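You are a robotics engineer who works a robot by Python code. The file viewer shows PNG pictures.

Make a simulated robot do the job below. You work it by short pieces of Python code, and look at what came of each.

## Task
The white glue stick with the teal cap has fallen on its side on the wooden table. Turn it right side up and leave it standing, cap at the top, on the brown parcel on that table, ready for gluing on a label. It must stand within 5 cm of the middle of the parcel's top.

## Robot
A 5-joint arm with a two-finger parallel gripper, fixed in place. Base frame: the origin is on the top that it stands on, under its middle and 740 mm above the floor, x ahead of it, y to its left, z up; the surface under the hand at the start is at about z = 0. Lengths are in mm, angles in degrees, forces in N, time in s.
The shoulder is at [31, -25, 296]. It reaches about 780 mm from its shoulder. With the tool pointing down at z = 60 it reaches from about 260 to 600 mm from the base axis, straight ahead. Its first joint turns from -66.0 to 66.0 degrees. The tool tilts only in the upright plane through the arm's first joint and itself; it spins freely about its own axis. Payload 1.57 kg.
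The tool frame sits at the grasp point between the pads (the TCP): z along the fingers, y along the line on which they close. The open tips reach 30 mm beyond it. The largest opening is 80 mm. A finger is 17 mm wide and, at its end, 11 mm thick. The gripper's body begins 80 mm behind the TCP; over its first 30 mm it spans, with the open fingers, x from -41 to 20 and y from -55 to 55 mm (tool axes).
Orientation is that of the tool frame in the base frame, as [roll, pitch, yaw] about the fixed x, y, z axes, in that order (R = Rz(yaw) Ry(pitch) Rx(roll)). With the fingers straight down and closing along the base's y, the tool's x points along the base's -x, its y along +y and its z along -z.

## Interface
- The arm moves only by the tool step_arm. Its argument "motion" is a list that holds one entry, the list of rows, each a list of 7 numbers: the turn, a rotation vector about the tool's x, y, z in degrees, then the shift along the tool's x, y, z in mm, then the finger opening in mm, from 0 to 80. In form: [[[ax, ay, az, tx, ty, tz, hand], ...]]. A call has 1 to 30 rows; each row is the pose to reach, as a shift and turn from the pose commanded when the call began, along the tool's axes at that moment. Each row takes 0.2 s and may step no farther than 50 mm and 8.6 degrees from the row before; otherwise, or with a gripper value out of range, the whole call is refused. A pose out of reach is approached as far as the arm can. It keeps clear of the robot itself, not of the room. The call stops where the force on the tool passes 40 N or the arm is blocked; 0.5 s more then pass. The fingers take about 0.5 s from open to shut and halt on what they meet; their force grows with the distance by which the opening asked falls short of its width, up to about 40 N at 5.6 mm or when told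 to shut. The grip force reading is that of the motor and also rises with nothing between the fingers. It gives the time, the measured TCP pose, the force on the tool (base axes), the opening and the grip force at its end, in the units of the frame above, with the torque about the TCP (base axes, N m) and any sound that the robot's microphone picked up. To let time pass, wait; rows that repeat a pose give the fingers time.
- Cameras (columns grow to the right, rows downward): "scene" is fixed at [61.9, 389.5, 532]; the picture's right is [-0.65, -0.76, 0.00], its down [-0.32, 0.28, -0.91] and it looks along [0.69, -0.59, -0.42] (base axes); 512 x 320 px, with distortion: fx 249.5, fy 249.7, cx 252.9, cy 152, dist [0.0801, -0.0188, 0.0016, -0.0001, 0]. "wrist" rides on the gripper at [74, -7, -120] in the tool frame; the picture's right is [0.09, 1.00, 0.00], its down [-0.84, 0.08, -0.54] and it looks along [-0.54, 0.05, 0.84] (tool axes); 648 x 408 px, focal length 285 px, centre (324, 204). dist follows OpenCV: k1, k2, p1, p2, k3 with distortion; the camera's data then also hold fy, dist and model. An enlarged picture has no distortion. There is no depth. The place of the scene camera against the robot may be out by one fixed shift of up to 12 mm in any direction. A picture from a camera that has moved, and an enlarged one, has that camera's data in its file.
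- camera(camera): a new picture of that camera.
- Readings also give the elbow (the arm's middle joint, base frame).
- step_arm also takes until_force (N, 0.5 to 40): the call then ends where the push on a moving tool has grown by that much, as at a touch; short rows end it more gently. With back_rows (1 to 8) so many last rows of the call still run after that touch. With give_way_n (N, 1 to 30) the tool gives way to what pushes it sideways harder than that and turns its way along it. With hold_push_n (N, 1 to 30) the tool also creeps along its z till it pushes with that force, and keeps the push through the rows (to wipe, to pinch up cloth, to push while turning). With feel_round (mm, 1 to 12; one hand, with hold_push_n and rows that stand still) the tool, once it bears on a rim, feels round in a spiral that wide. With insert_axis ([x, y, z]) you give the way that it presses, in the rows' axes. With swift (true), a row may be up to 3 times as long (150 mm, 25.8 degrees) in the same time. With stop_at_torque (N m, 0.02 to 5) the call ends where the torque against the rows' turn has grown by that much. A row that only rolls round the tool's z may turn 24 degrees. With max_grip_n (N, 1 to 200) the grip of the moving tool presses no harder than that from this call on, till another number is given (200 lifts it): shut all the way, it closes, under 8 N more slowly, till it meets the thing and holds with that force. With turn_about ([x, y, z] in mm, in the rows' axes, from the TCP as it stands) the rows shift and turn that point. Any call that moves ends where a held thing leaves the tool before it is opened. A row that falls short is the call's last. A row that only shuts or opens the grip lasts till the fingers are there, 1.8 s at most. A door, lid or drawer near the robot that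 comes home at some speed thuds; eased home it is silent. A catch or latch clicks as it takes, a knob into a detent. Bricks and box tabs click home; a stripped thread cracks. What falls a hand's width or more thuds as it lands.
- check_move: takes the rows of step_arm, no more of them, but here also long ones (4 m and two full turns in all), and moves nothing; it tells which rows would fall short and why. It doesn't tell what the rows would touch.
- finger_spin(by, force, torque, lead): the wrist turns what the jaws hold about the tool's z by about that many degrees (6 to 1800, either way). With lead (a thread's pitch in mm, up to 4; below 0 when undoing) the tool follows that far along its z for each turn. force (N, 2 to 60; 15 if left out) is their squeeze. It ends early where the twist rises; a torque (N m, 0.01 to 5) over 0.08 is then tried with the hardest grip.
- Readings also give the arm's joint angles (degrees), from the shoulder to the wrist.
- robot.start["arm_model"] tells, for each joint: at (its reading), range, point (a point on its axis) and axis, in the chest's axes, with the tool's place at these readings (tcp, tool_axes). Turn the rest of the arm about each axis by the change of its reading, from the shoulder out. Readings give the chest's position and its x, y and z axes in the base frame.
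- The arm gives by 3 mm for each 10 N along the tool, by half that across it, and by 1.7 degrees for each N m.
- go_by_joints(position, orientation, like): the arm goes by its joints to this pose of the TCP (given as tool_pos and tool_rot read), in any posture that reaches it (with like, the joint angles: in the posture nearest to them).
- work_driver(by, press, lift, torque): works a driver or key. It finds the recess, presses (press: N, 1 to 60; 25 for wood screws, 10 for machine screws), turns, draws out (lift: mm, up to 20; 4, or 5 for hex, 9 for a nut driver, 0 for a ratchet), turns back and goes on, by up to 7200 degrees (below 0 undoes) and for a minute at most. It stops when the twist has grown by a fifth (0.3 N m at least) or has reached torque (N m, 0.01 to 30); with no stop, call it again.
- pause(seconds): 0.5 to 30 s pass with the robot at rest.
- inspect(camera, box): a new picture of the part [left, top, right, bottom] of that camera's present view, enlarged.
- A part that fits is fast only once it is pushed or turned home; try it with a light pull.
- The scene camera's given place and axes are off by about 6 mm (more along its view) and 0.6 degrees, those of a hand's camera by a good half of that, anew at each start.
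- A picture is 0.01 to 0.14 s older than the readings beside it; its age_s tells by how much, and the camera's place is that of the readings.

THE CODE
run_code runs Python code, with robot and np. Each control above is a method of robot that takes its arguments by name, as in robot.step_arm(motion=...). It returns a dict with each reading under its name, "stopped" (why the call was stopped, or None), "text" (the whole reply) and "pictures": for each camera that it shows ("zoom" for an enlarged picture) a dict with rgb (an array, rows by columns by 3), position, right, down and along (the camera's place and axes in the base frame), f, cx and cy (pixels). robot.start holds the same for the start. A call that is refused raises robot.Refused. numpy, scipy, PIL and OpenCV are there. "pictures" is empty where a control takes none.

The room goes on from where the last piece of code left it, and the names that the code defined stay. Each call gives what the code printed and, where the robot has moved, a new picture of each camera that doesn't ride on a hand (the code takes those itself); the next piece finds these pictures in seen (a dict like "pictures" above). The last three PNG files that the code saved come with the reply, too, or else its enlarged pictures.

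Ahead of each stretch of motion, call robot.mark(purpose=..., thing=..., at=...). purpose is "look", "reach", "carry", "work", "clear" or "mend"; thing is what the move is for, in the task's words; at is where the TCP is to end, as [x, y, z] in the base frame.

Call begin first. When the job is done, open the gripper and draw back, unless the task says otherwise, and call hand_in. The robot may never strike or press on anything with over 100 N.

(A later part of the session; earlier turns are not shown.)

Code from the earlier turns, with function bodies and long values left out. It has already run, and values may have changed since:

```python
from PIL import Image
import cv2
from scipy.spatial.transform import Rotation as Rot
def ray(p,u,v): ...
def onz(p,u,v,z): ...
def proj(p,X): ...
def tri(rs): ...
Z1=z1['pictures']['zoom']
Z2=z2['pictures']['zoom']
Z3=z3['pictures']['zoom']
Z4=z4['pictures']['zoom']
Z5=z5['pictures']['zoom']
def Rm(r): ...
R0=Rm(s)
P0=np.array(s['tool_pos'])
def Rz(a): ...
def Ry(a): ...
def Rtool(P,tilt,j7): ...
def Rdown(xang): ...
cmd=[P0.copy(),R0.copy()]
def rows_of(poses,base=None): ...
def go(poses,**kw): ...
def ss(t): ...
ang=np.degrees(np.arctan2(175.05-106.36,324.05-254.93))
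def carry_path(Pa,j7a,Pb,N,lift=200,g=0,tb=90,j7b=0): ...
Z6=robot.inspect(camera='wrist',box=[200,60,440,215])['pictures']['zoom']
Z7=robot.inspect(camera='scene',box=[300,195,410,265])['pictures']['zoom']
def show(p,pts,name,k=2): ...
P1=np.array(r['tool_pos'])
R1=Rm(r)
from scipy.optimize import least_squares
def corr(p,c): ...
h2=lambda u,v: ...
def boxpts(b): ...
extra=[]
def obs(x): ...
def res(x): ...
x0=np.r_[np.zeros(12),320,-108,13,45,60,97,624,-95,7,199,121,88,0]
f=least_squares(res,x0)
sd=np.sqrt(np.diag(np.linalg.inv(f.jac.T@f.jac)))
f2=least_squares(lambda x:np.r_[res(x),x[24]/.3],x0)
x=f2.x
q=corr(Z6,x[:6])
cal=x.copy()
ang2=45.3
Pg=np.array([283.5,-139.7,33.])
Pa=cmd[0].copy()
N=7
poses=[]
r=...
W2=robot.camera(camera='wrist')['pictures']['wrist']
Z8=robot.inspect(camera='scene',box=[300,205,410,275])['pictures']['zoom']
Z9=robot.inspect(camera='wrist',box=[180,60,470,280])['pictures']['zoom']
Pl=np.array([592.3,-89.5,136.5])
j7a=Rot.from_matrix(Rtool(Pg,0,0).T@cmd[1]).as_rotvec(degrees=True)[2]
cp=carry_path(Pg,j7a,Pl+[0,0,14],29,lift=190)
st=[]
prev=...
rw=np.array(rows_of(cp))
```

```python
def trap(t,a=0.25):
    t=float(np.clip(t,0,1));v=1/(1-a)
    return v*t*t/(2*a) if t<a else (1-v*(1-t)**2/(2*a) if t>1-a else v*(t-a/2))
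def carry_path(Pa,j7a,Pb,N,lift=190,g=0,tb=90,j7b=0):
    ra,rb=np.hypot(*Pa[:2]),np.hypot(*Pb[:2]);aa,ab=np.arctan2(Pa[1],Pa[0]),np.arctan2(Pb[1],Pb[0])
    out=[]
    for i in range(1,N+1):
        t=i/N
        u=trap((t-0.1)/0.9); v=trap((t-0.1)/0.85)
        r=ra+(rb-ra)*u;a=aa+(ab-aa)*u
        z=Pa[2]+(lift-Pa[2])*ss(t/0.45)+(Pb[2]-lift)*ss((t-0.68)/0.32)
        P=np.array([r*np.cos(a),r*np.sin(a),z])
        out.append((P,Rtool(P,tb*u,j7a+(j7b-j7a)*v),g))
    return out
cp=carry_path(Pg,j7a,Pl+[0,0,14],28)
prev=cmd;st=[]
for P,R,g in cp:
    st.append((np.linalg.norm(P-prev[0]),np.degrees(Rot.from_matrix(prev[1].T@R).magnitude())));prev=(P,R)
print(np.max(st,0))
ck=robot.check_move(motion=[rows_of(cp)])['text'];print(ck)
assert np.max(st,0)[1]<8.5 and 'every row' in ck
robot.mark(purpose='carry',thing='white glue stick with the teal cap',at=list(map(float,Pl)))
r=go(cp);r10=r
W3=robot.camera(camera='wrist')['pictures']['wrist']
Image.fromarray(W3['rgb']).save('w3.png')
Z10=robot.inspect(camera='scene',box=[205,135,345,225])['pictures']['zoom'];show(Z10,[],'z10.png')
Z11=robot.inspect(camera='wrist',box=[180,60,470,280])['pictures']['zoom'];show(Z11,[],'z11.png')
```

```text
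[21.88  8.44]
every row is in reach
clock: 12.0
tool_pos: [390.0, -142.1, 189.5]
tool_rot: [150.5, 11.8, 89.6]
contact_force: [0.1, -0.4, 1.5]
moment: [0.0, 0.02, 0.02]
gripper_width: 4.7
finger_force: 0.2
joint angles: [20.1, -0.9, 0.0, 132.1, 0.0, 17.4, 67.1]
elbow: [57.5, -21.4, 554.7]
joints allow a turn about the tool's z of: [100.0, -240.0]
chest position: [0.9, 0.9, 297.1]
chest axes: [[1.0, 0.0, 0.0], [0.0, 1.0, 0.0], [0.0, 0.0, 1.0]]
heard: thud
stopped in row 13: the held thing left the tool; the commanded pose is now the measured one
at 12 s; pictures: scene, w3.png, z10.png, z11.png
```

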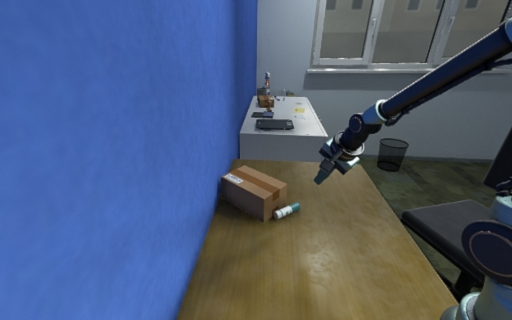

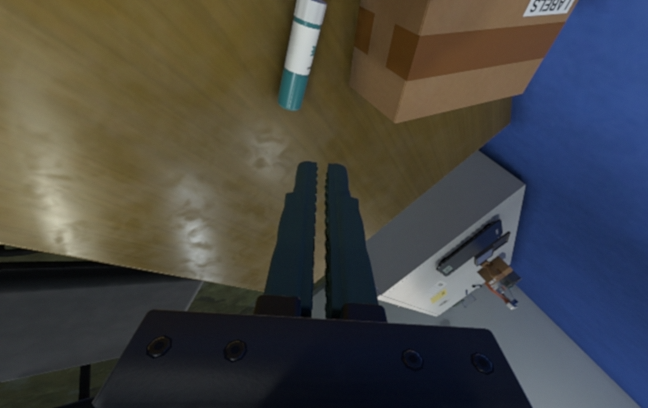

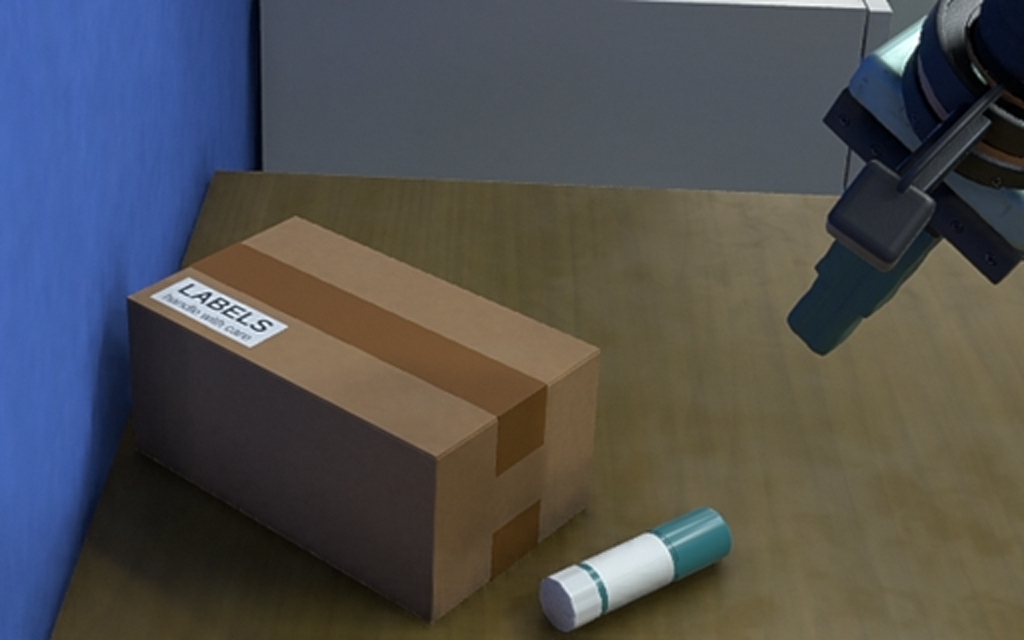

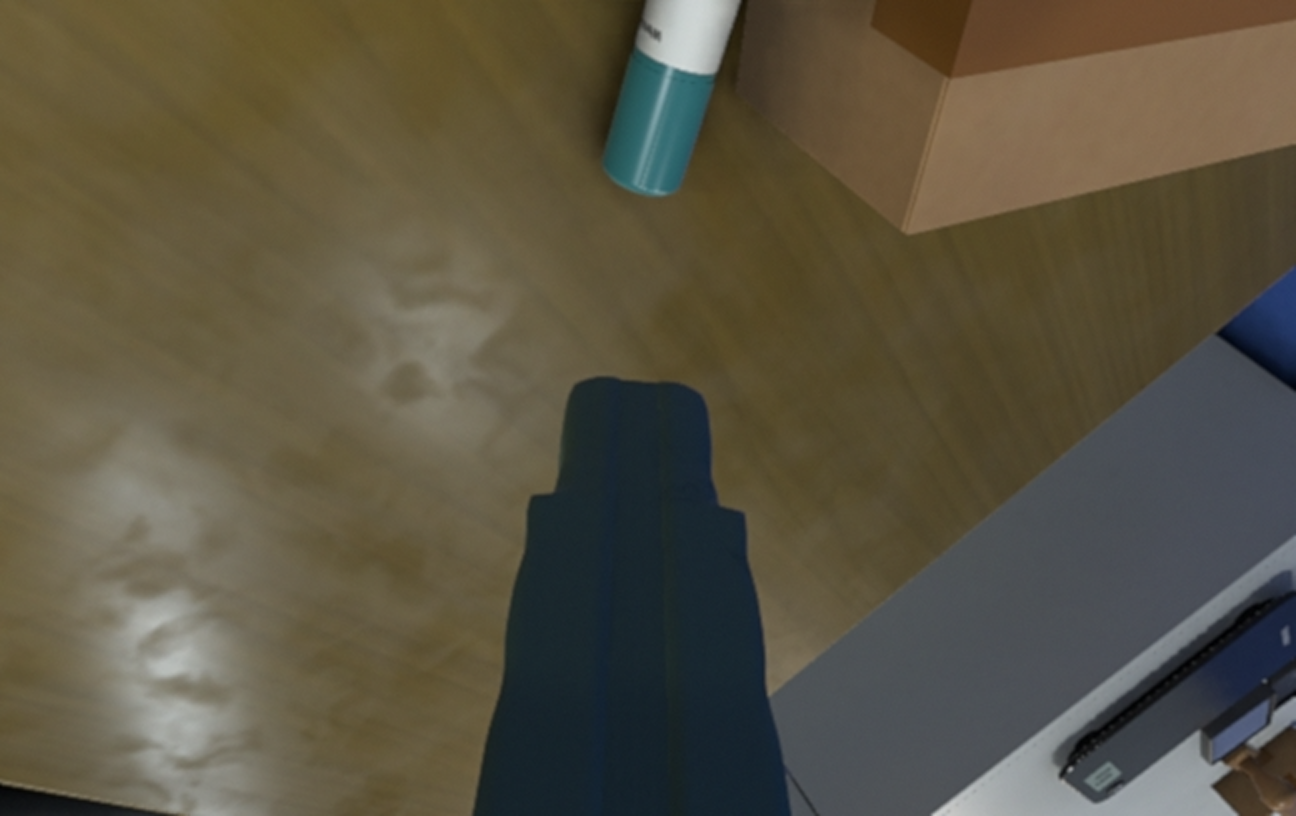

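```python
import time
ims=[]
for i in range(4):
    a=robot.inspect(camera='scene',box=[245,175,345,240]);ims.append(a['pictures']['zoom']);print(a.get('clock'),a['text'][:200])
    time.sleep(1)
print([np.mean(np.abs(cv2.GaussianBlur(ims[i]['rgb'],(5,5),0).astype(int)-cv2.GaussianBlur(ims[i+1]['rgb'],(5,5),0))>20) for i in range(3)])
Z12=ims[-1];bp=boxpts(cal[18:25])
show(corr(Z12,cal[6:12]),[bp(-1,j,k) for j in(-1,1) for k in (0,1)],'z12.png')
W4=robot.camera(camera='wrist')['pictures']['wrist']
show(corr(W4,cal[:6]),[bp(i,j,k) for i in (-1,1) for j in(-1,1) for k in (0,1)],'w4.png')
```

```text
None 4.97 times; it has an f, cx and cy of its own
None 4.97 times; it has an f, cx and cy of its own
None 4.97 times; it has an f, cx and cy of its own
None 4.97 times; it has an f, cx and cy of its own
[np.float64(0.0), np.float64(0.0), np.float64(0.0)]
at 13 s; pictures: z12.png, w4.png
```

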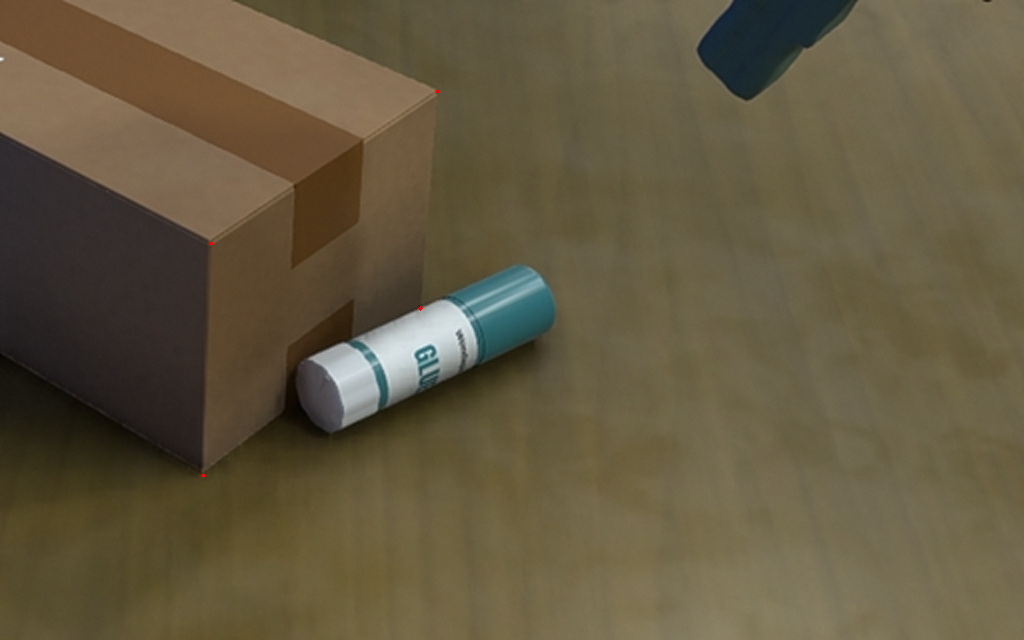

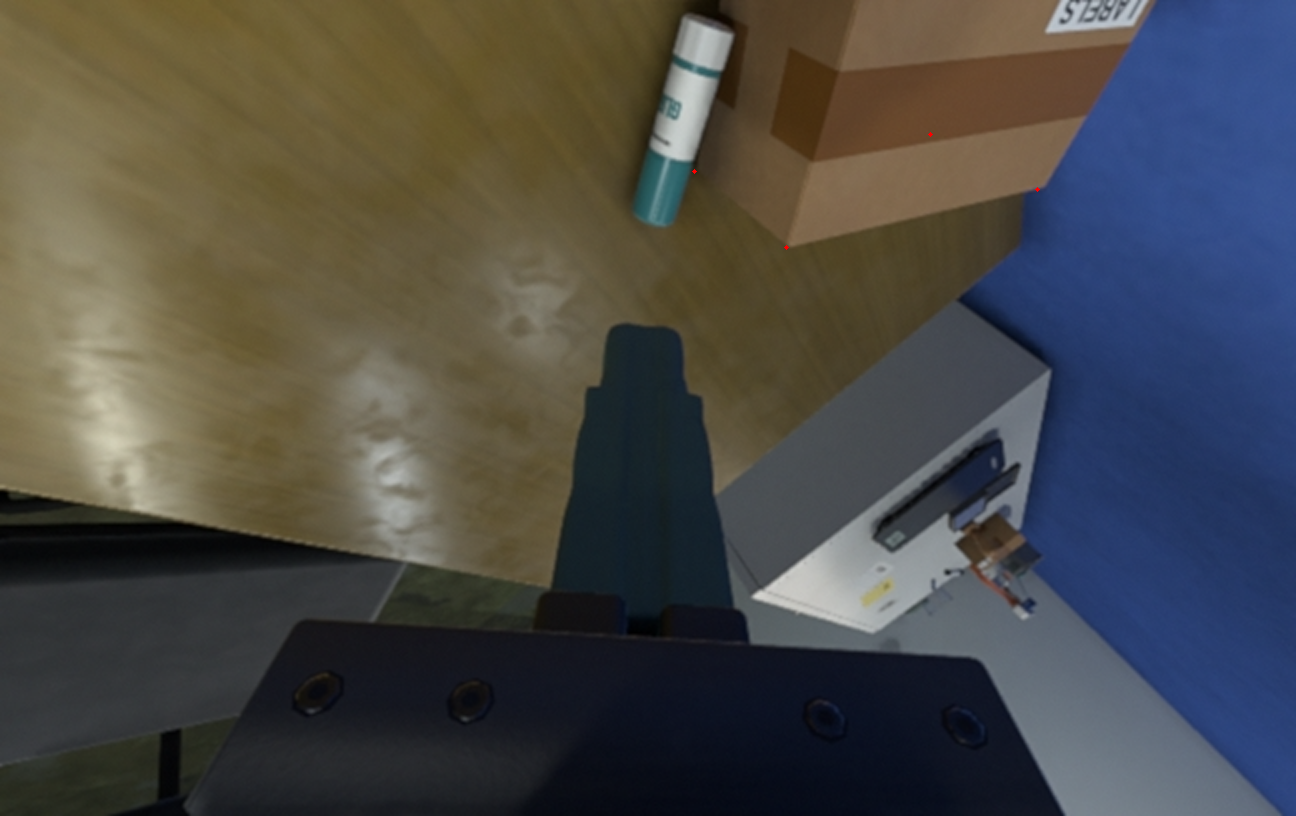

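```python
Z13=robot.inspect(camera='wrist',box=[260,0,460,128])['pictures']['zoom'];show(Z13,[],'z13.png')
qs=corr(Z12,cal[6:12]);qw=corr(W4,cal[:6])
nb=Rz(cal[20])@[-1,0,0];tb_=Rz(cal[20])@[0,1,0];c0=bp(-1,-1,0)
print('corner',c0,bp(-1,1,0))
for nm,X in [('base s',onz(qs,*h2(320,396),12.3)),('mid s',onz(qs,*h2(460,333),12.3)),('base w',onz(qw,*h2(709,23),12.3)),('mid w',onz(qw,*h2(671,154),12.3)),('cap w',onz(qw,*h2(654,212),12.3))]:
    print(nm,X,'dist from face',(X-c0)@nb,'along',(X-c0)@tb_)
```

```text
corner [ 527.7  -164.87   -0.1 ] [512.75 -46.79  -0.1 ]
base s [505.8  -91.99  12.3 ] dist from face 12.57561110369314 along 75.05487693372088
mid s [ 498.7 -152.    12.3] dist from face 27.15609873565993 along 16.413398239948606
base w [506.56 -90.47  12.3 ] dist from face 11.636733480019672 along 76.46423215003628
mid w [ 501.01 -150.47   12.3 ] dist from face 24.675118189790005 along 17.63438244874995
cap w [ 497.9  -182.83   12.3 ] dist from face 31.821734456065876 along -14.072103760964527
at 13 s; pictures: z13.png
```

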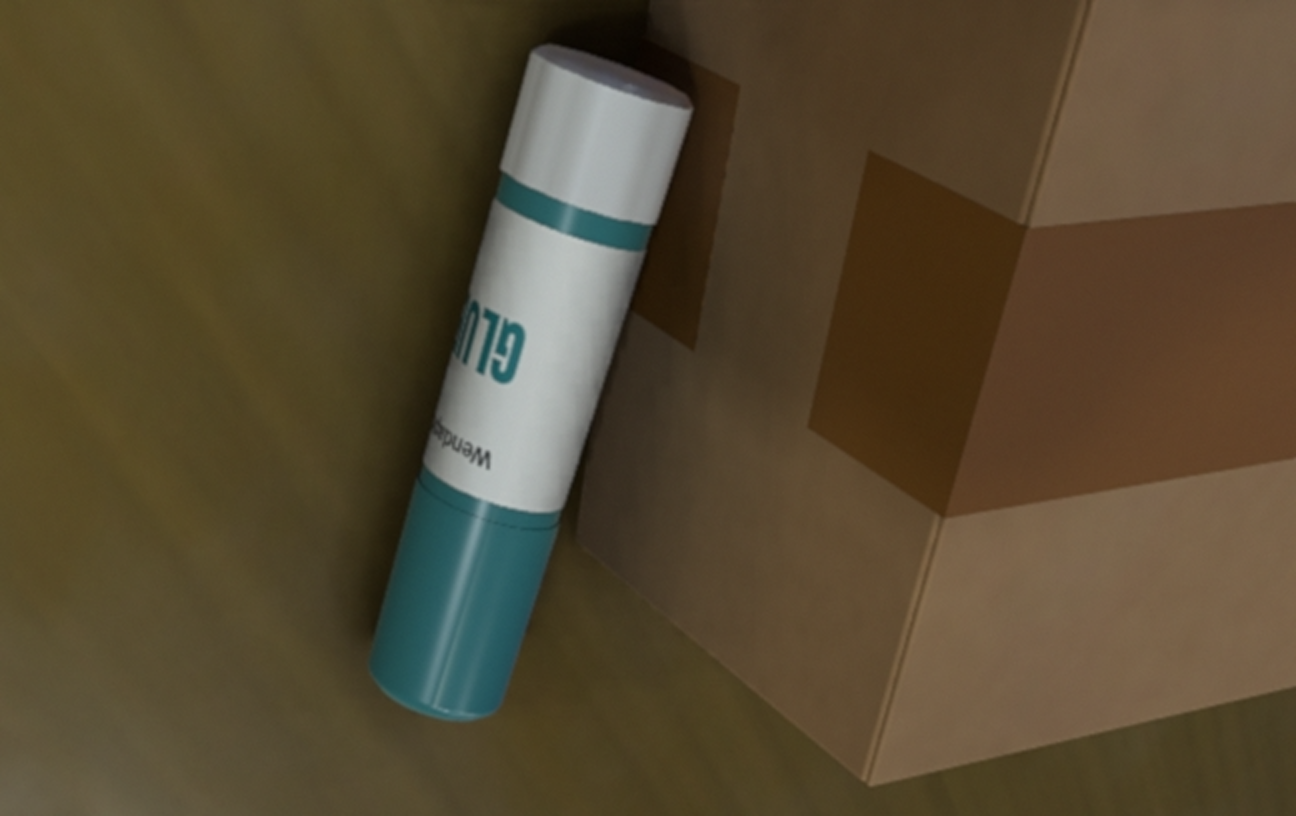

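```python
def st2(x):
    B=np.array([x[25],x[26],x[24]+12.3]);d=Rz(x[27])@[-1,0,0];return B,B+d*x[16],B+d*x[17],d
bx=lambda x:boxpts(x[18:25])
extra=[lambda x:('w',Z13,st2(x)[0],h2(612,79),.6),lambda x:('w',Z13,st2(x)[1],h2(492,488),.7),lambda x:('w',Z13,st2(x)[2],h2(433,690),1.5),
 lambda x:('s',Z12,st2(x)[0],h2(320,396),.8),lambda x:('s',Z12,st2(x)[1],h2(460,332),1),
 lambda x:('w',Z13,bx(x)(-1,-1,1),h2(869,786),.7),lambda x:('w',Z13,bx(x)(-1,-1,0),h2(577,541),1),lambda x:('w',W4,bx(x)(1,-1,1),h2(1044,186),2)]
x0=np.r_[cal,506,-91,84]
f3=least_squares(lambda x:np.r_[res(x),x[24]/.7],x0);x=f3.x;cal=x.copy()
print('wrist',x[:6],'scene',x[6:12]);print('stick',x[12:18]);print('box',x[18:25],'new',x[25:],f3.cost)
B,M,E,d=st2(x);n=np.array([-d[1],d[0],0]);bp=bx(x)
print(d,n,'corner s,perp',(bp(-1,-1,0)-B)@d,(bp(-1,-1,0)-B)@n)
print('grasp',B+d*83)
```

```text
wrist [-0.58 -2.77 -2.42  0.11  0.36 -0.2 ] scene [ 1.07  1.84 -3.84  0.6  -0.04 -0.48]
stick [ 317.41 -105.17   12.12   45.41   60.     96.03]
box [619.87 -92.51   7.49 197.85 119.6   88.7   -0.44] new [506.86 -91.27  84.4 ] 12.383034062914167
[-0.1 -1.   0. ] [ 1.  -0.1  0. ] corner s,perp 70.84846411380317 29.7953537492465
grasp [ 498.75 -173.88   11.86]
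at 13 s; pictures: none, as the robot has not moved
```

```python
def decomp(P,R):
    az=np.degrees(np.arctan2(P[1],P[0]));z=Rz(-az)@R[:,2]
    tilt=np.degrees(np.arctan2(z[0],-z[2]))
    return tilt,Rot.from_matrix(Rtool(P,tilt,0).T@R).as_rotvec(degrees=True)[2]
Pa=cmd[0].copy();ta,ja=decomp(*cmd)
Ph=np.array([497.5,-174,128.]);tb,jb=decomp(Ph,Rdown(84.4));print(ta,ja,tb,jb)
N=10;poses=[]
for i in range(1,N+1):
    u=ss(i/N);P=Pa+(Ph-Pa)*u
    poses.append((P,Rtool(P,ta+(tb-ta)*u,ja+(jb-ja)*u),36))
print(robot.check_move(motion=[rows_of(poses+[(Ph-[0,0,97],Rdown(84.4),36)])])['text'])
robot.mark(purpose='mend',thing='white glue stick with the teal cap',at=[497.5,-174,32])
r=go(poses);r14=r
P2=np.array(r['tool_pos']);R2=Rm(r);g=r['gripper_width']/2
tips=[P2+R2@[a,y,30] for a in(-8.5,8.5) for y in (-g,g)]
pts=tips+[bp(-1,-1,0),bp(-1,-1,1),B,M,E]
Z14=robot.inspect(camera='wrist',box=[230,30,470,230])['pictures']['zoom'];show(corr(Z14,cal[:6]),pts,'z14.png')
Z15=robot.inspect(camera='scene',box=[250,160,340,225])['pictures']['zoom'];show(corr(Z15,cal[6:12]),pts,'z15.png')
```

```text
31.573950561619014 67.22598529354913 0.0 76.32277966247226
every row is in reach
clock: 14.8
tool_pos: [496.9, -174.5, 128.2]
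tool_rot: [-179.5, -0.1, 84.7]
contact_force: [-0.1, 0.5, -0.2]
moment: [-0.01, 0.04, -0.02]
gripper_width: 36.0
finger_force: 0.0
joint angles: [19.3, 47.6, 0.0, 68.2, 0.0, 64.8, 76.1]
elbow: [234.2, -81.2, 451.9]
joints allow a turn about the tool's z of: [90.0, -240.0]
chest position: [0.9, 0.9, 297.1]
chest axes: [[1.0, 0.0, 0.0], [0.0, 1.0, 0.0], [0.0, 0.0, 1.0]]
at 15 s; pictures: scene, z14.png, z15.png
```

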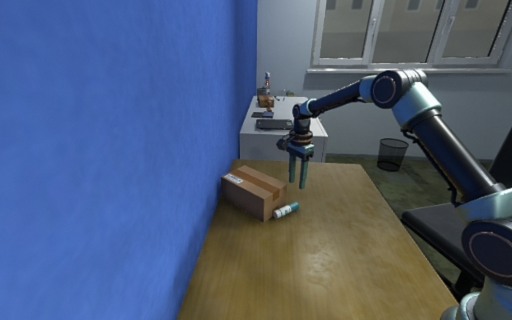

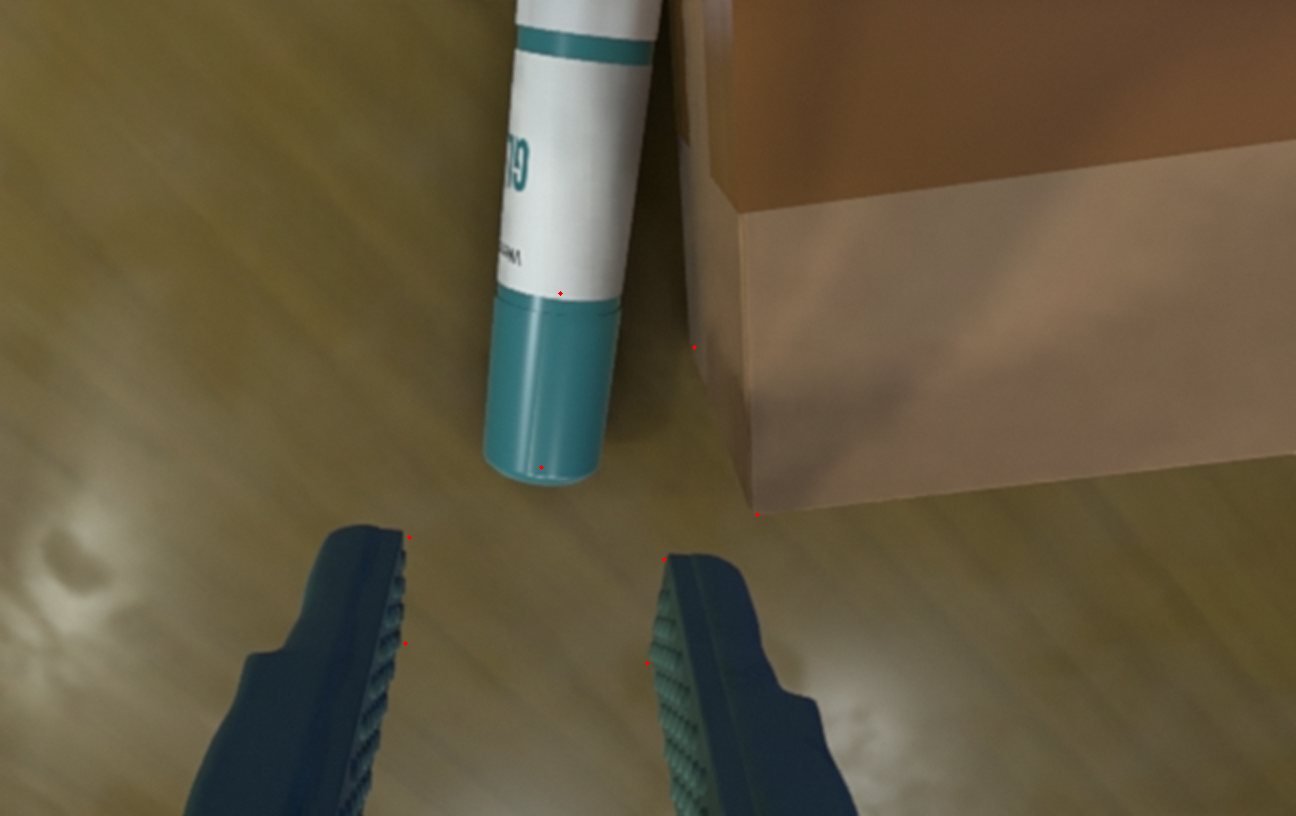

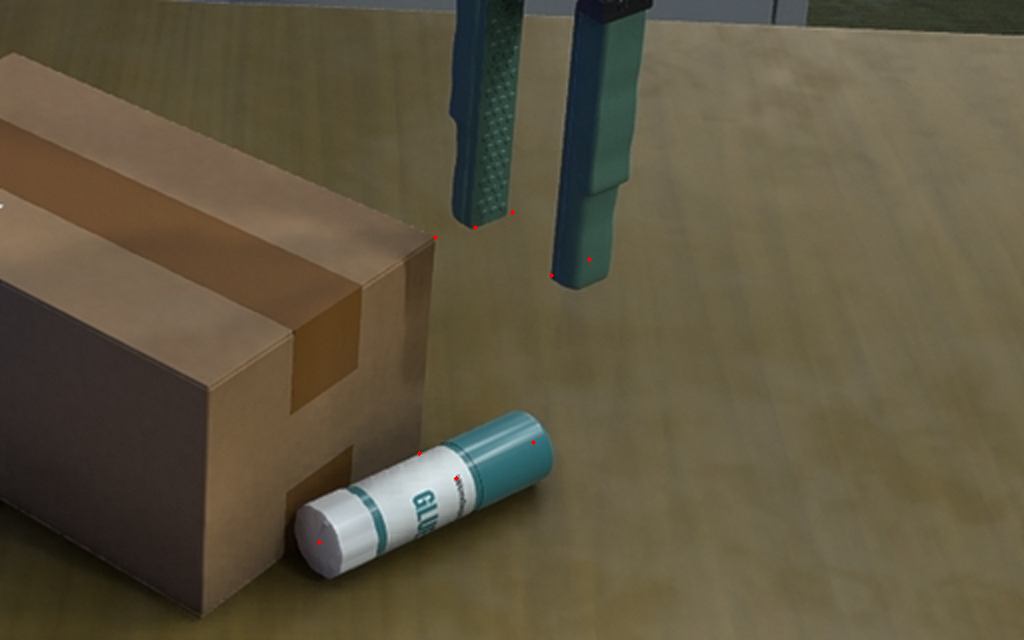

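```python
print('corner in tool',R2.T@(bp(-1,-1,1)-P2))
Pg=np.array([498.4,-173.7,31.8]);Pa=cmd[0].copy();N=9
poses=[(Pa+(Pg-Pa)*ss(i/N),Rdown(84.4),36) for i in range(1,N+1)]
robot.mark(purpose='mend',thing='white glue stick with the teal cap',at=list(map(float,Pg)))
r=go(poses)
if r['stopped'] is None and np.linalg.norm(r['contact_force'])<4:
    r=go([(Pg,Rdown(84.4),0)],max_grip_n=38)
r16=r
Z16=robot.inspect(camera='wrist',box=[170,0,480,260])['pictures']['zoom'];show(Z16,[],'z16.png')
Z17=robot.inspect(camera='scene',box=[250,160,340,225])['pictures']['zoom'];show(corr(Z17,cal[6:12]),[bp(-1,-1,1),B],'z17.png')
```

```text
corner in tool [12.71 31.99 39.24]
clock: 17.0
tool_pos: [498.7, -174.7, 30.3]
tool_rot: [-179.6, -0.1, 84.7]
contact_force: [-0.1, 0.0, -0.8]
moment: [0.04, -0.02, 0.02]
gripper_width: 36.0
finger_force: 0.0
joint angles: [19.3, 58.9, 0.0, 68.1, 0.0, 53.4, 76.0]
elbow: [257.4, -91.4, 408.1]
joints allow a turn about the tool's z of: [90.0, -240.0]
chest position: [0.9, 0.9, 297.1]
chest axes: [[1.0, 0.0, 0.0], [0.0, 1.0, 0.0], [0.0, 0.0, 1.0]]
clock: 17.8
tool_pos: [498.7, -174.6, 30.3]
tool_rot: [-179.6, -0.1, 84.7]
contact_force: [0.5, -0.3, 0.6]
mean force: [-0.03, -0.33, 0.1]
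moment: [0.05, 0.02, 0.02]
gripper_width: 23.3
finger_force: 40.2
joint angles: [19.3, 58.9, 0.0, 68.0, 0.0, 53.4, 76.1]
elbow: [257.4, -91.4, 408.1]
joints allow a turn about the tool's z of: [90.0, -240.0]
chest position: [0.9, 0.9, 297.1]
chest axes: [[1.0, 0.0, 0.0], [0.0, 1.0, 0.0], [0.0, 0.0, 1.0]]
at 18 s; pictures: scene, z16.png, z17.png
```

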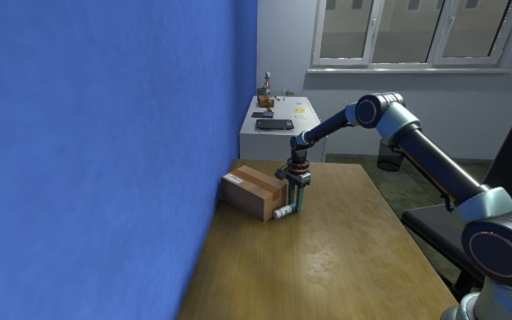

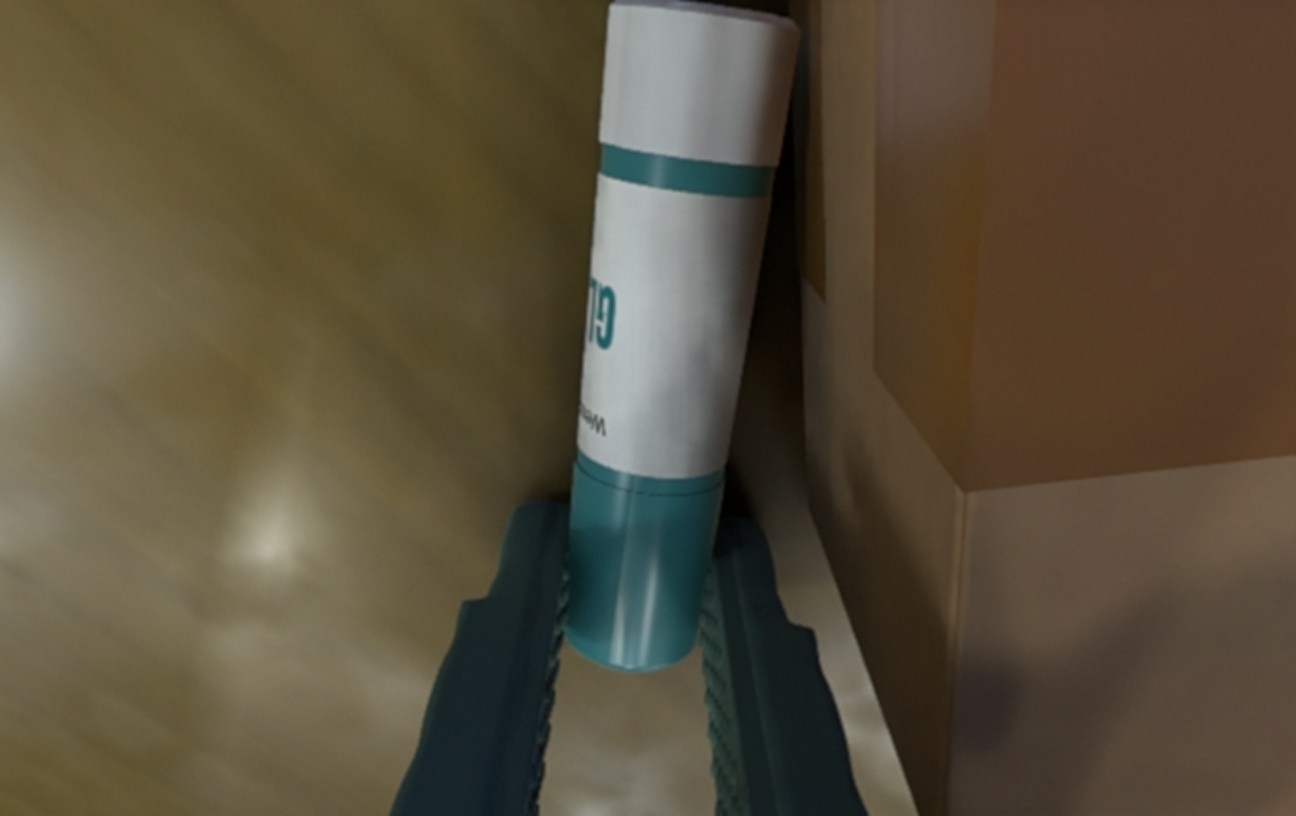

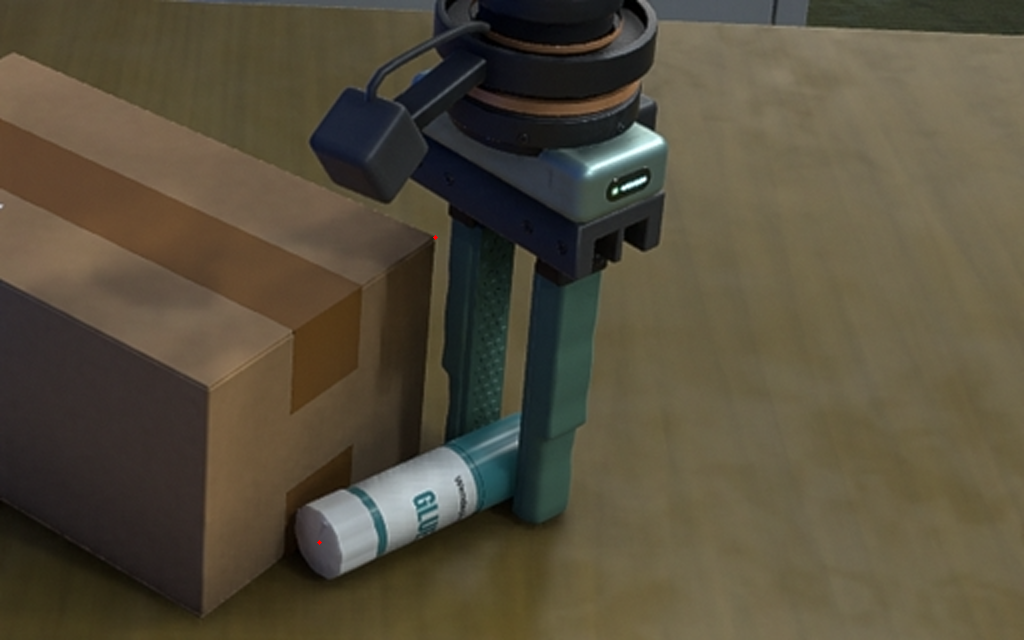

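```python
robot.mark(purpose='carry',thing='white glue stick with the teal cap',at=[599.5,-89.5,172])
Pa=cmd[0].copy();Pb=Pa+[-15,1,55];N=6
poses=[(Pa+(Pb-Pa)*np.array([ss(i/N/.8),ss(i/N/.8),ss(i/N)]),Rdown(84.4),0) for i in range(1,N+1)]
r=go(poses)
Z18=robot.inspect(camera='wrist',box=[170,0,480,260])['pictures']['zoom'];show(Z18,[],'z18.png')
Z19=robot.inspect(camera='scene',box=[250,160,340,225])['pictures']['zoom'];show(corr(Z19,cal[6:12]),[bp(-1,-1,1),np.array(r['tool_pos'])+Rm(r)@[83.7,0,18.4]],'z19.png')
```

```text
clock: 19.3
tool_pos: [483.5, -172.2, 86.0]
tool_rot: [-179.8, -0.1, 84.7]
contact_force: [-0.2, -0.5, -0.2]
moment: [-0.01, -0.02, 0.04]
gripper_width: 23.2
finger_force: 40.7
joint angles: [19.7, 48.7, 0.0, 74.7, 0.0, 56.9, 75.6]
elbow: [235.8, -84.3, 446.7]
joints allow a turn about the tool's z of: [90.0, -240.0]
chest position: [0.9, 0.9, 297.1]
chest axes: [[1.0, 0.0, 0.0], [0.0, 1.0, 0.0], [0.0, 0.0, 1.0]]
at 19 s; pictures: scene, z18.png, z19.png
```

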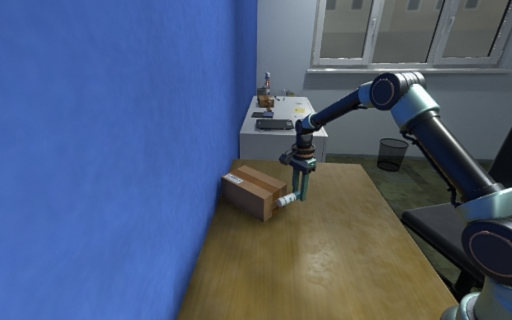

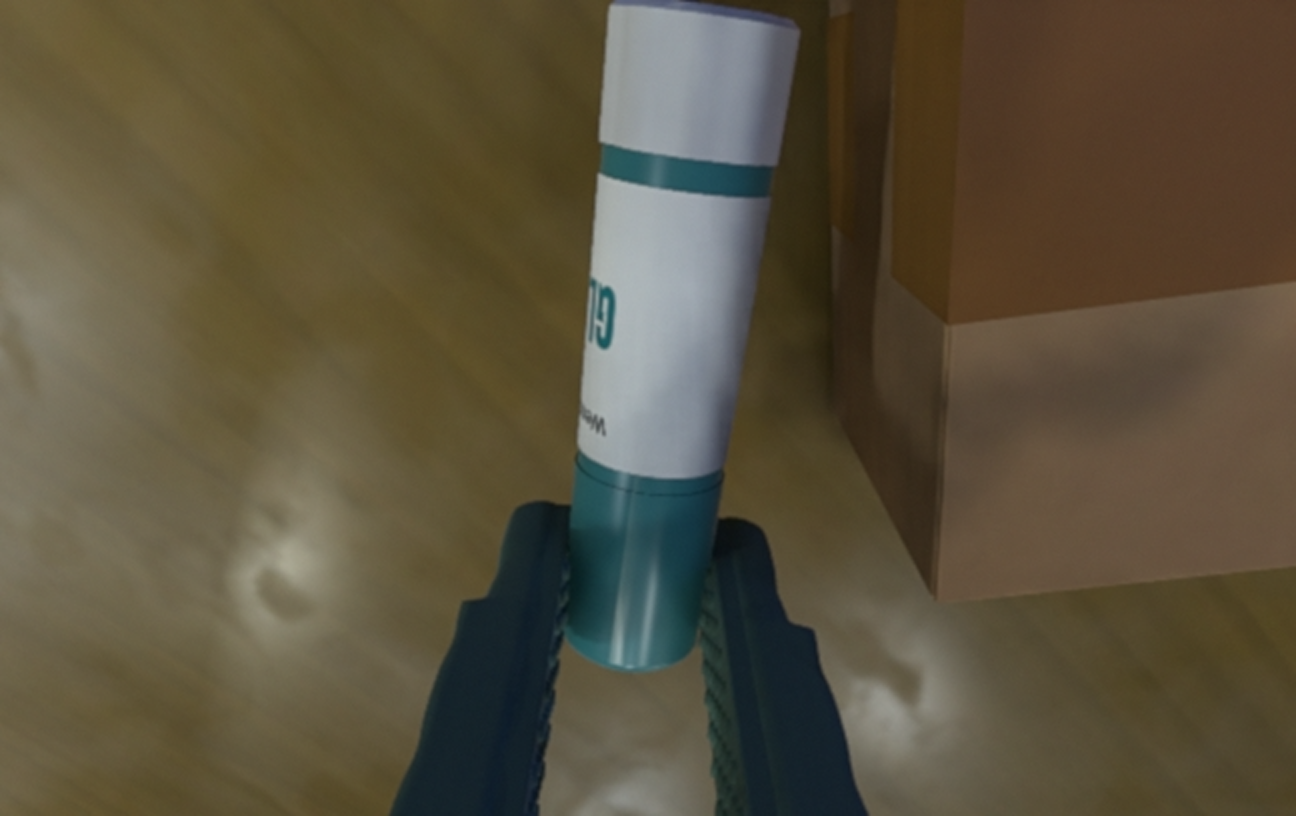

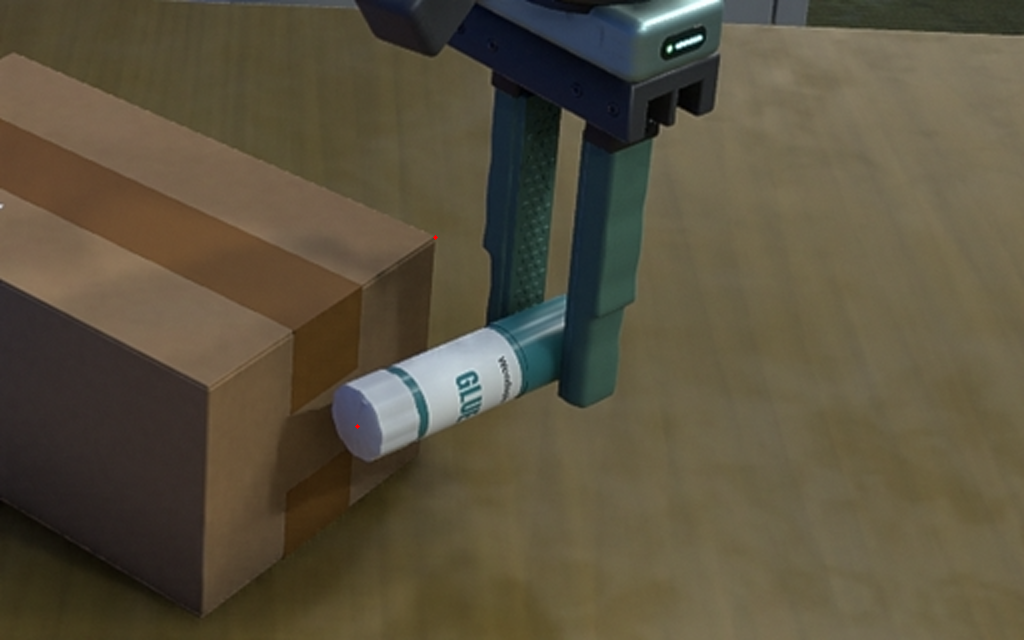

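```python
Pl=np.array([598.9,-89.6,172.4])
Pa=cmd[0].copy();ta,ja=decomp(*cmd)
cp=carry_path(Pa,ja,Pl+[0,0,13],26,lift=195)
def dbox(X):
    q=Rz(-cal[20])@(X-[cal[18],cal[19],cal[23]/2]);e=np.abs(q)-[cal[21]/2,cal[22]/2,cal[23]/2]
    return np.linalg.norm(np.maximum(e,0))
prev=cmd;st=[];cl=[]
for P,R,g in cp:
    st.append((np.linalg.norm(P-prev[0]),np.degrees(Rot.from_matrix(prev[1].T@R).magnitude())));prev=(P,R)
    cl.append((min(dbox(P+R@[sx,12.3*np.cos(a),18.4+12.3*np.sin(a)]) for sx in(-12,20,50,83.7) for a in np.arange(0,6.3,.4)),dbox(P+R@[80,-7,-127])-22))
print(np.max(st,0),np.min(cl,0))
ck=robot.check_move(motion=[rows_of(cp)])['text'];print(ck)
assert np.max(st,0)[1]<8.5 and 'every row' in ck and np.min(cl)>10
robot.mark(purpose='carry',thing='white glue stick with the teal cap',at=list(map(float,Pl)))
r=go(cp);r20=r
Z20=robot.inspect(camera='wrist',box=[170,0,480,260])['pictures']['zoom'];show(Z20,[],'z20.png')
Z21=robot.inspect(camera='scene',box=[205,120,325,205])['pictures']['zoom']
P3=np.array(r['tool_pos']);R3=Rm(r)
show(corr(Z21,cal[6:12]),[bp(-1,-1,1),bp(0,0,1),P3+R3@[83.7,0,18.4],P3+R3@[-12.3,0,18.4]],'z21.png')
W5=robot.camera(camera='wrist')['pictures']['wrist'];show(corr(W5,cal[:6]),[bp(i,j,1) for i in(-1,0,1) for j in (-1,0,1)],'w5.png')
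```

```text
[14.62  7.29] [13.   26.47]
every row is in reach
clock: 24.9
tool_pos: [599.3, -89.8, 185.1]
tool_rot: [-149.3, 89.7, -157.9]
contact_force: [0.0, 0.3, 1.1]
moment: [-0.01, 0.02, -0.02]
gripper_width: 23.2
finger_force: 40.2
joint angles: [8.5, 47.5, 0.0, 108.6, 0.0, -66.0, -0.1]
elbow: [243.1, -36.0, 450.5]
joints allow a turn about the tool's z of: [170.0, -170.0]
chest position: [0.9, 0.9, 297.1]
chest axes: [[1.0, 0.0, 0.0], [0.0, 1.0, 0.0], [0.0, 0.0, 1.0]]
at 25 s; pictures: scene, z20.png, z21.png, w5.png
```

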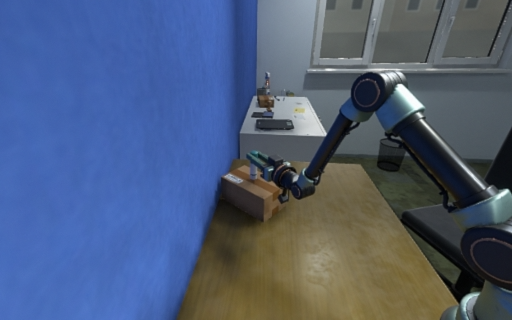

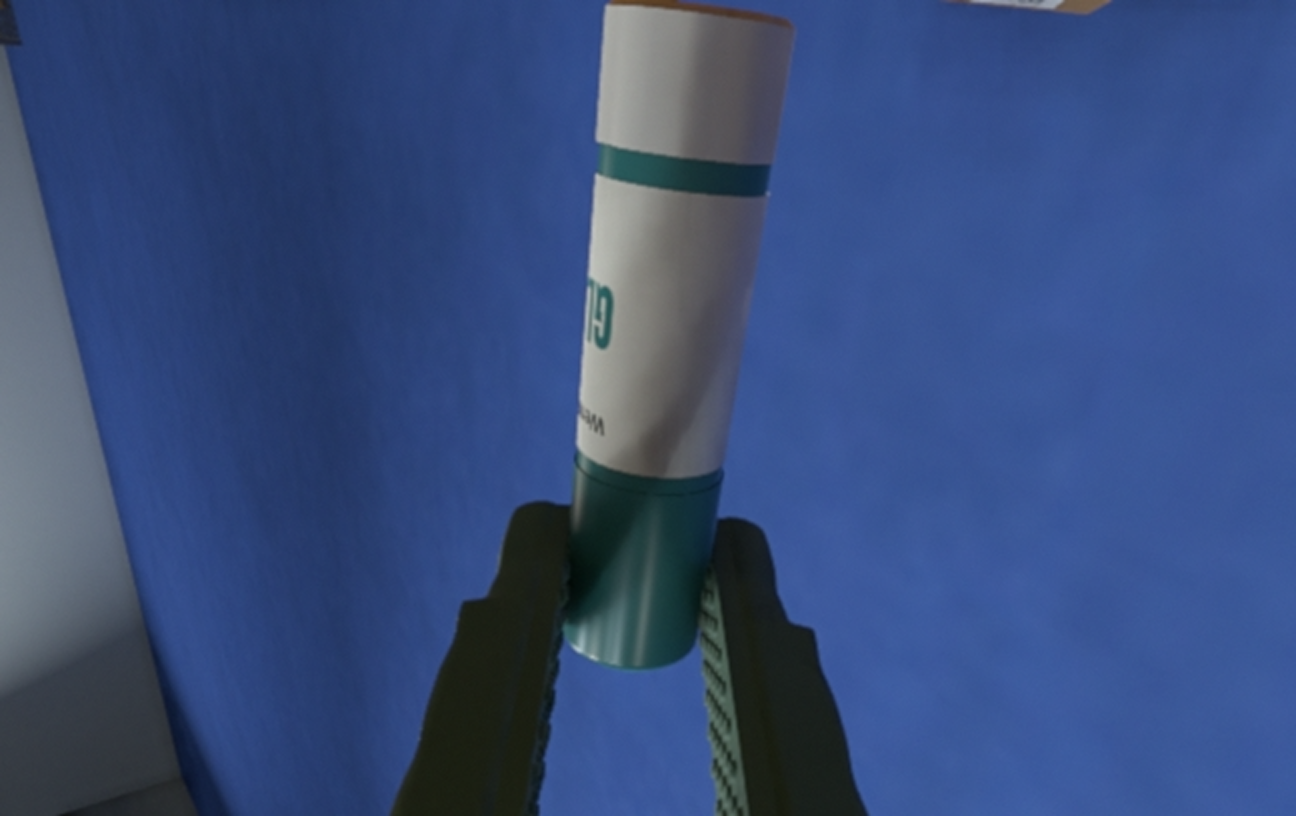

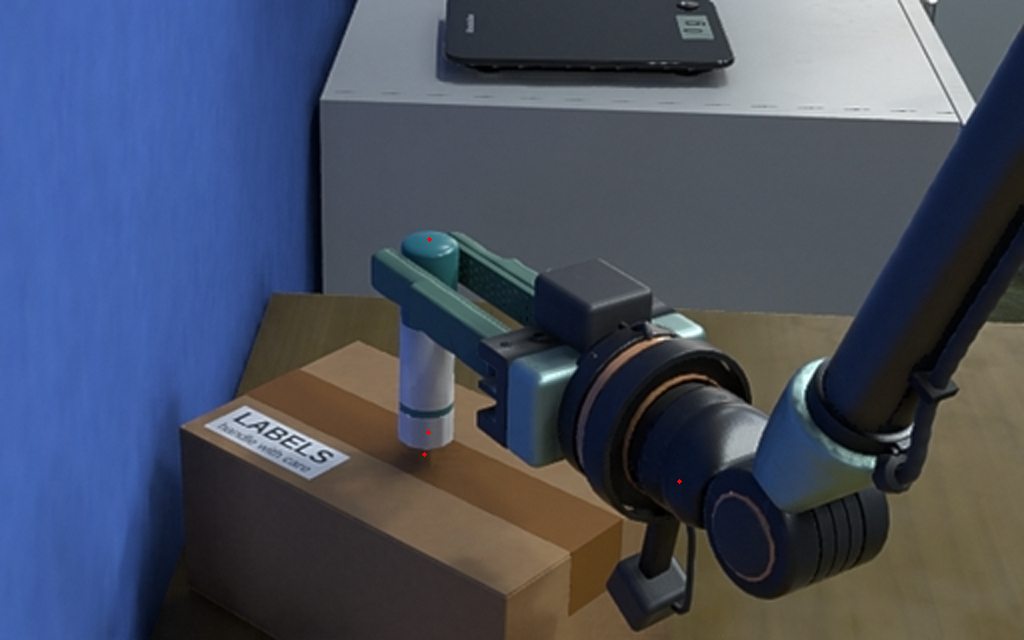

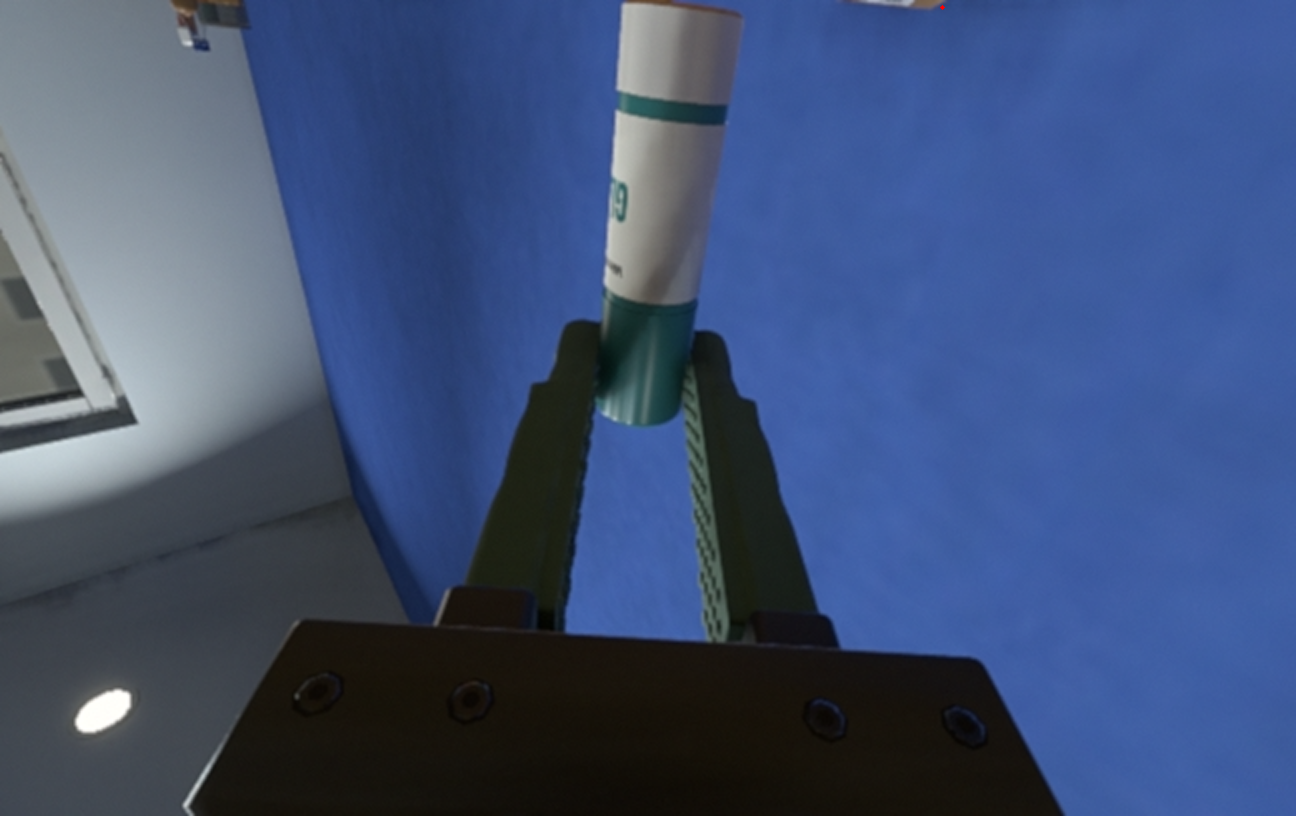

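```python
robot.mark(purpose='carry',thing='white glue stick with the teal cap',at=list(map(float,Pl)))
Pa=cmd[0].copy();Rl=cmd[1].copy()
dz=[2,5,7.5,9.5,10.7,11.7,12.7,13.7,14.7,15.7,16.7,17.7]
r=go([(Pa-[0,0,d_],Rl,0) for d_ in dz],until_force=2.5)
Z22=robot.inspect(camera='wrist',box=[170,0,480,260])['pictures']['zoom'];show(Z22,[],'z22.png')
Z23=robot.inspect(camera='scene',box=[210,140,310,210])['pictures']['zoom']
show(corr(Z23,cal[6:12]),[bp(0,0,1)],'z23.png')
```

```text
clock: 26.9
tool_pos: [598.3, -89.1, 174.0]
tool_rot: [-154.1, 89.8, -162.6]
contact_force: [-0.2, -1.0, 0.9]
moment: [-0.01, -0.01, 0.02]
gripper_width: 23.2
finger_force: 39.9
joint angles: [8.5, 49.7, 0.0, 107.5, 0.0, -67.1, -0.1]
elbow: [251.1, -36.6, 445.2]
joints allow a turn about the tool's z of: [170.0, -170.0]
chest position: [0.9, 0.9, 297.1]
chest axes: [[1.0, 0.0, 0.0], [0.0, 1.0, 0.0], [0.0, 0.0, 1.0]]
stopped in row 8: the force on the tool changed by as much as was asked; the commanded pose now lies on the row's line, as far along as the tool got
at 27 s; pictures: scene, z22.png, z23.png
```

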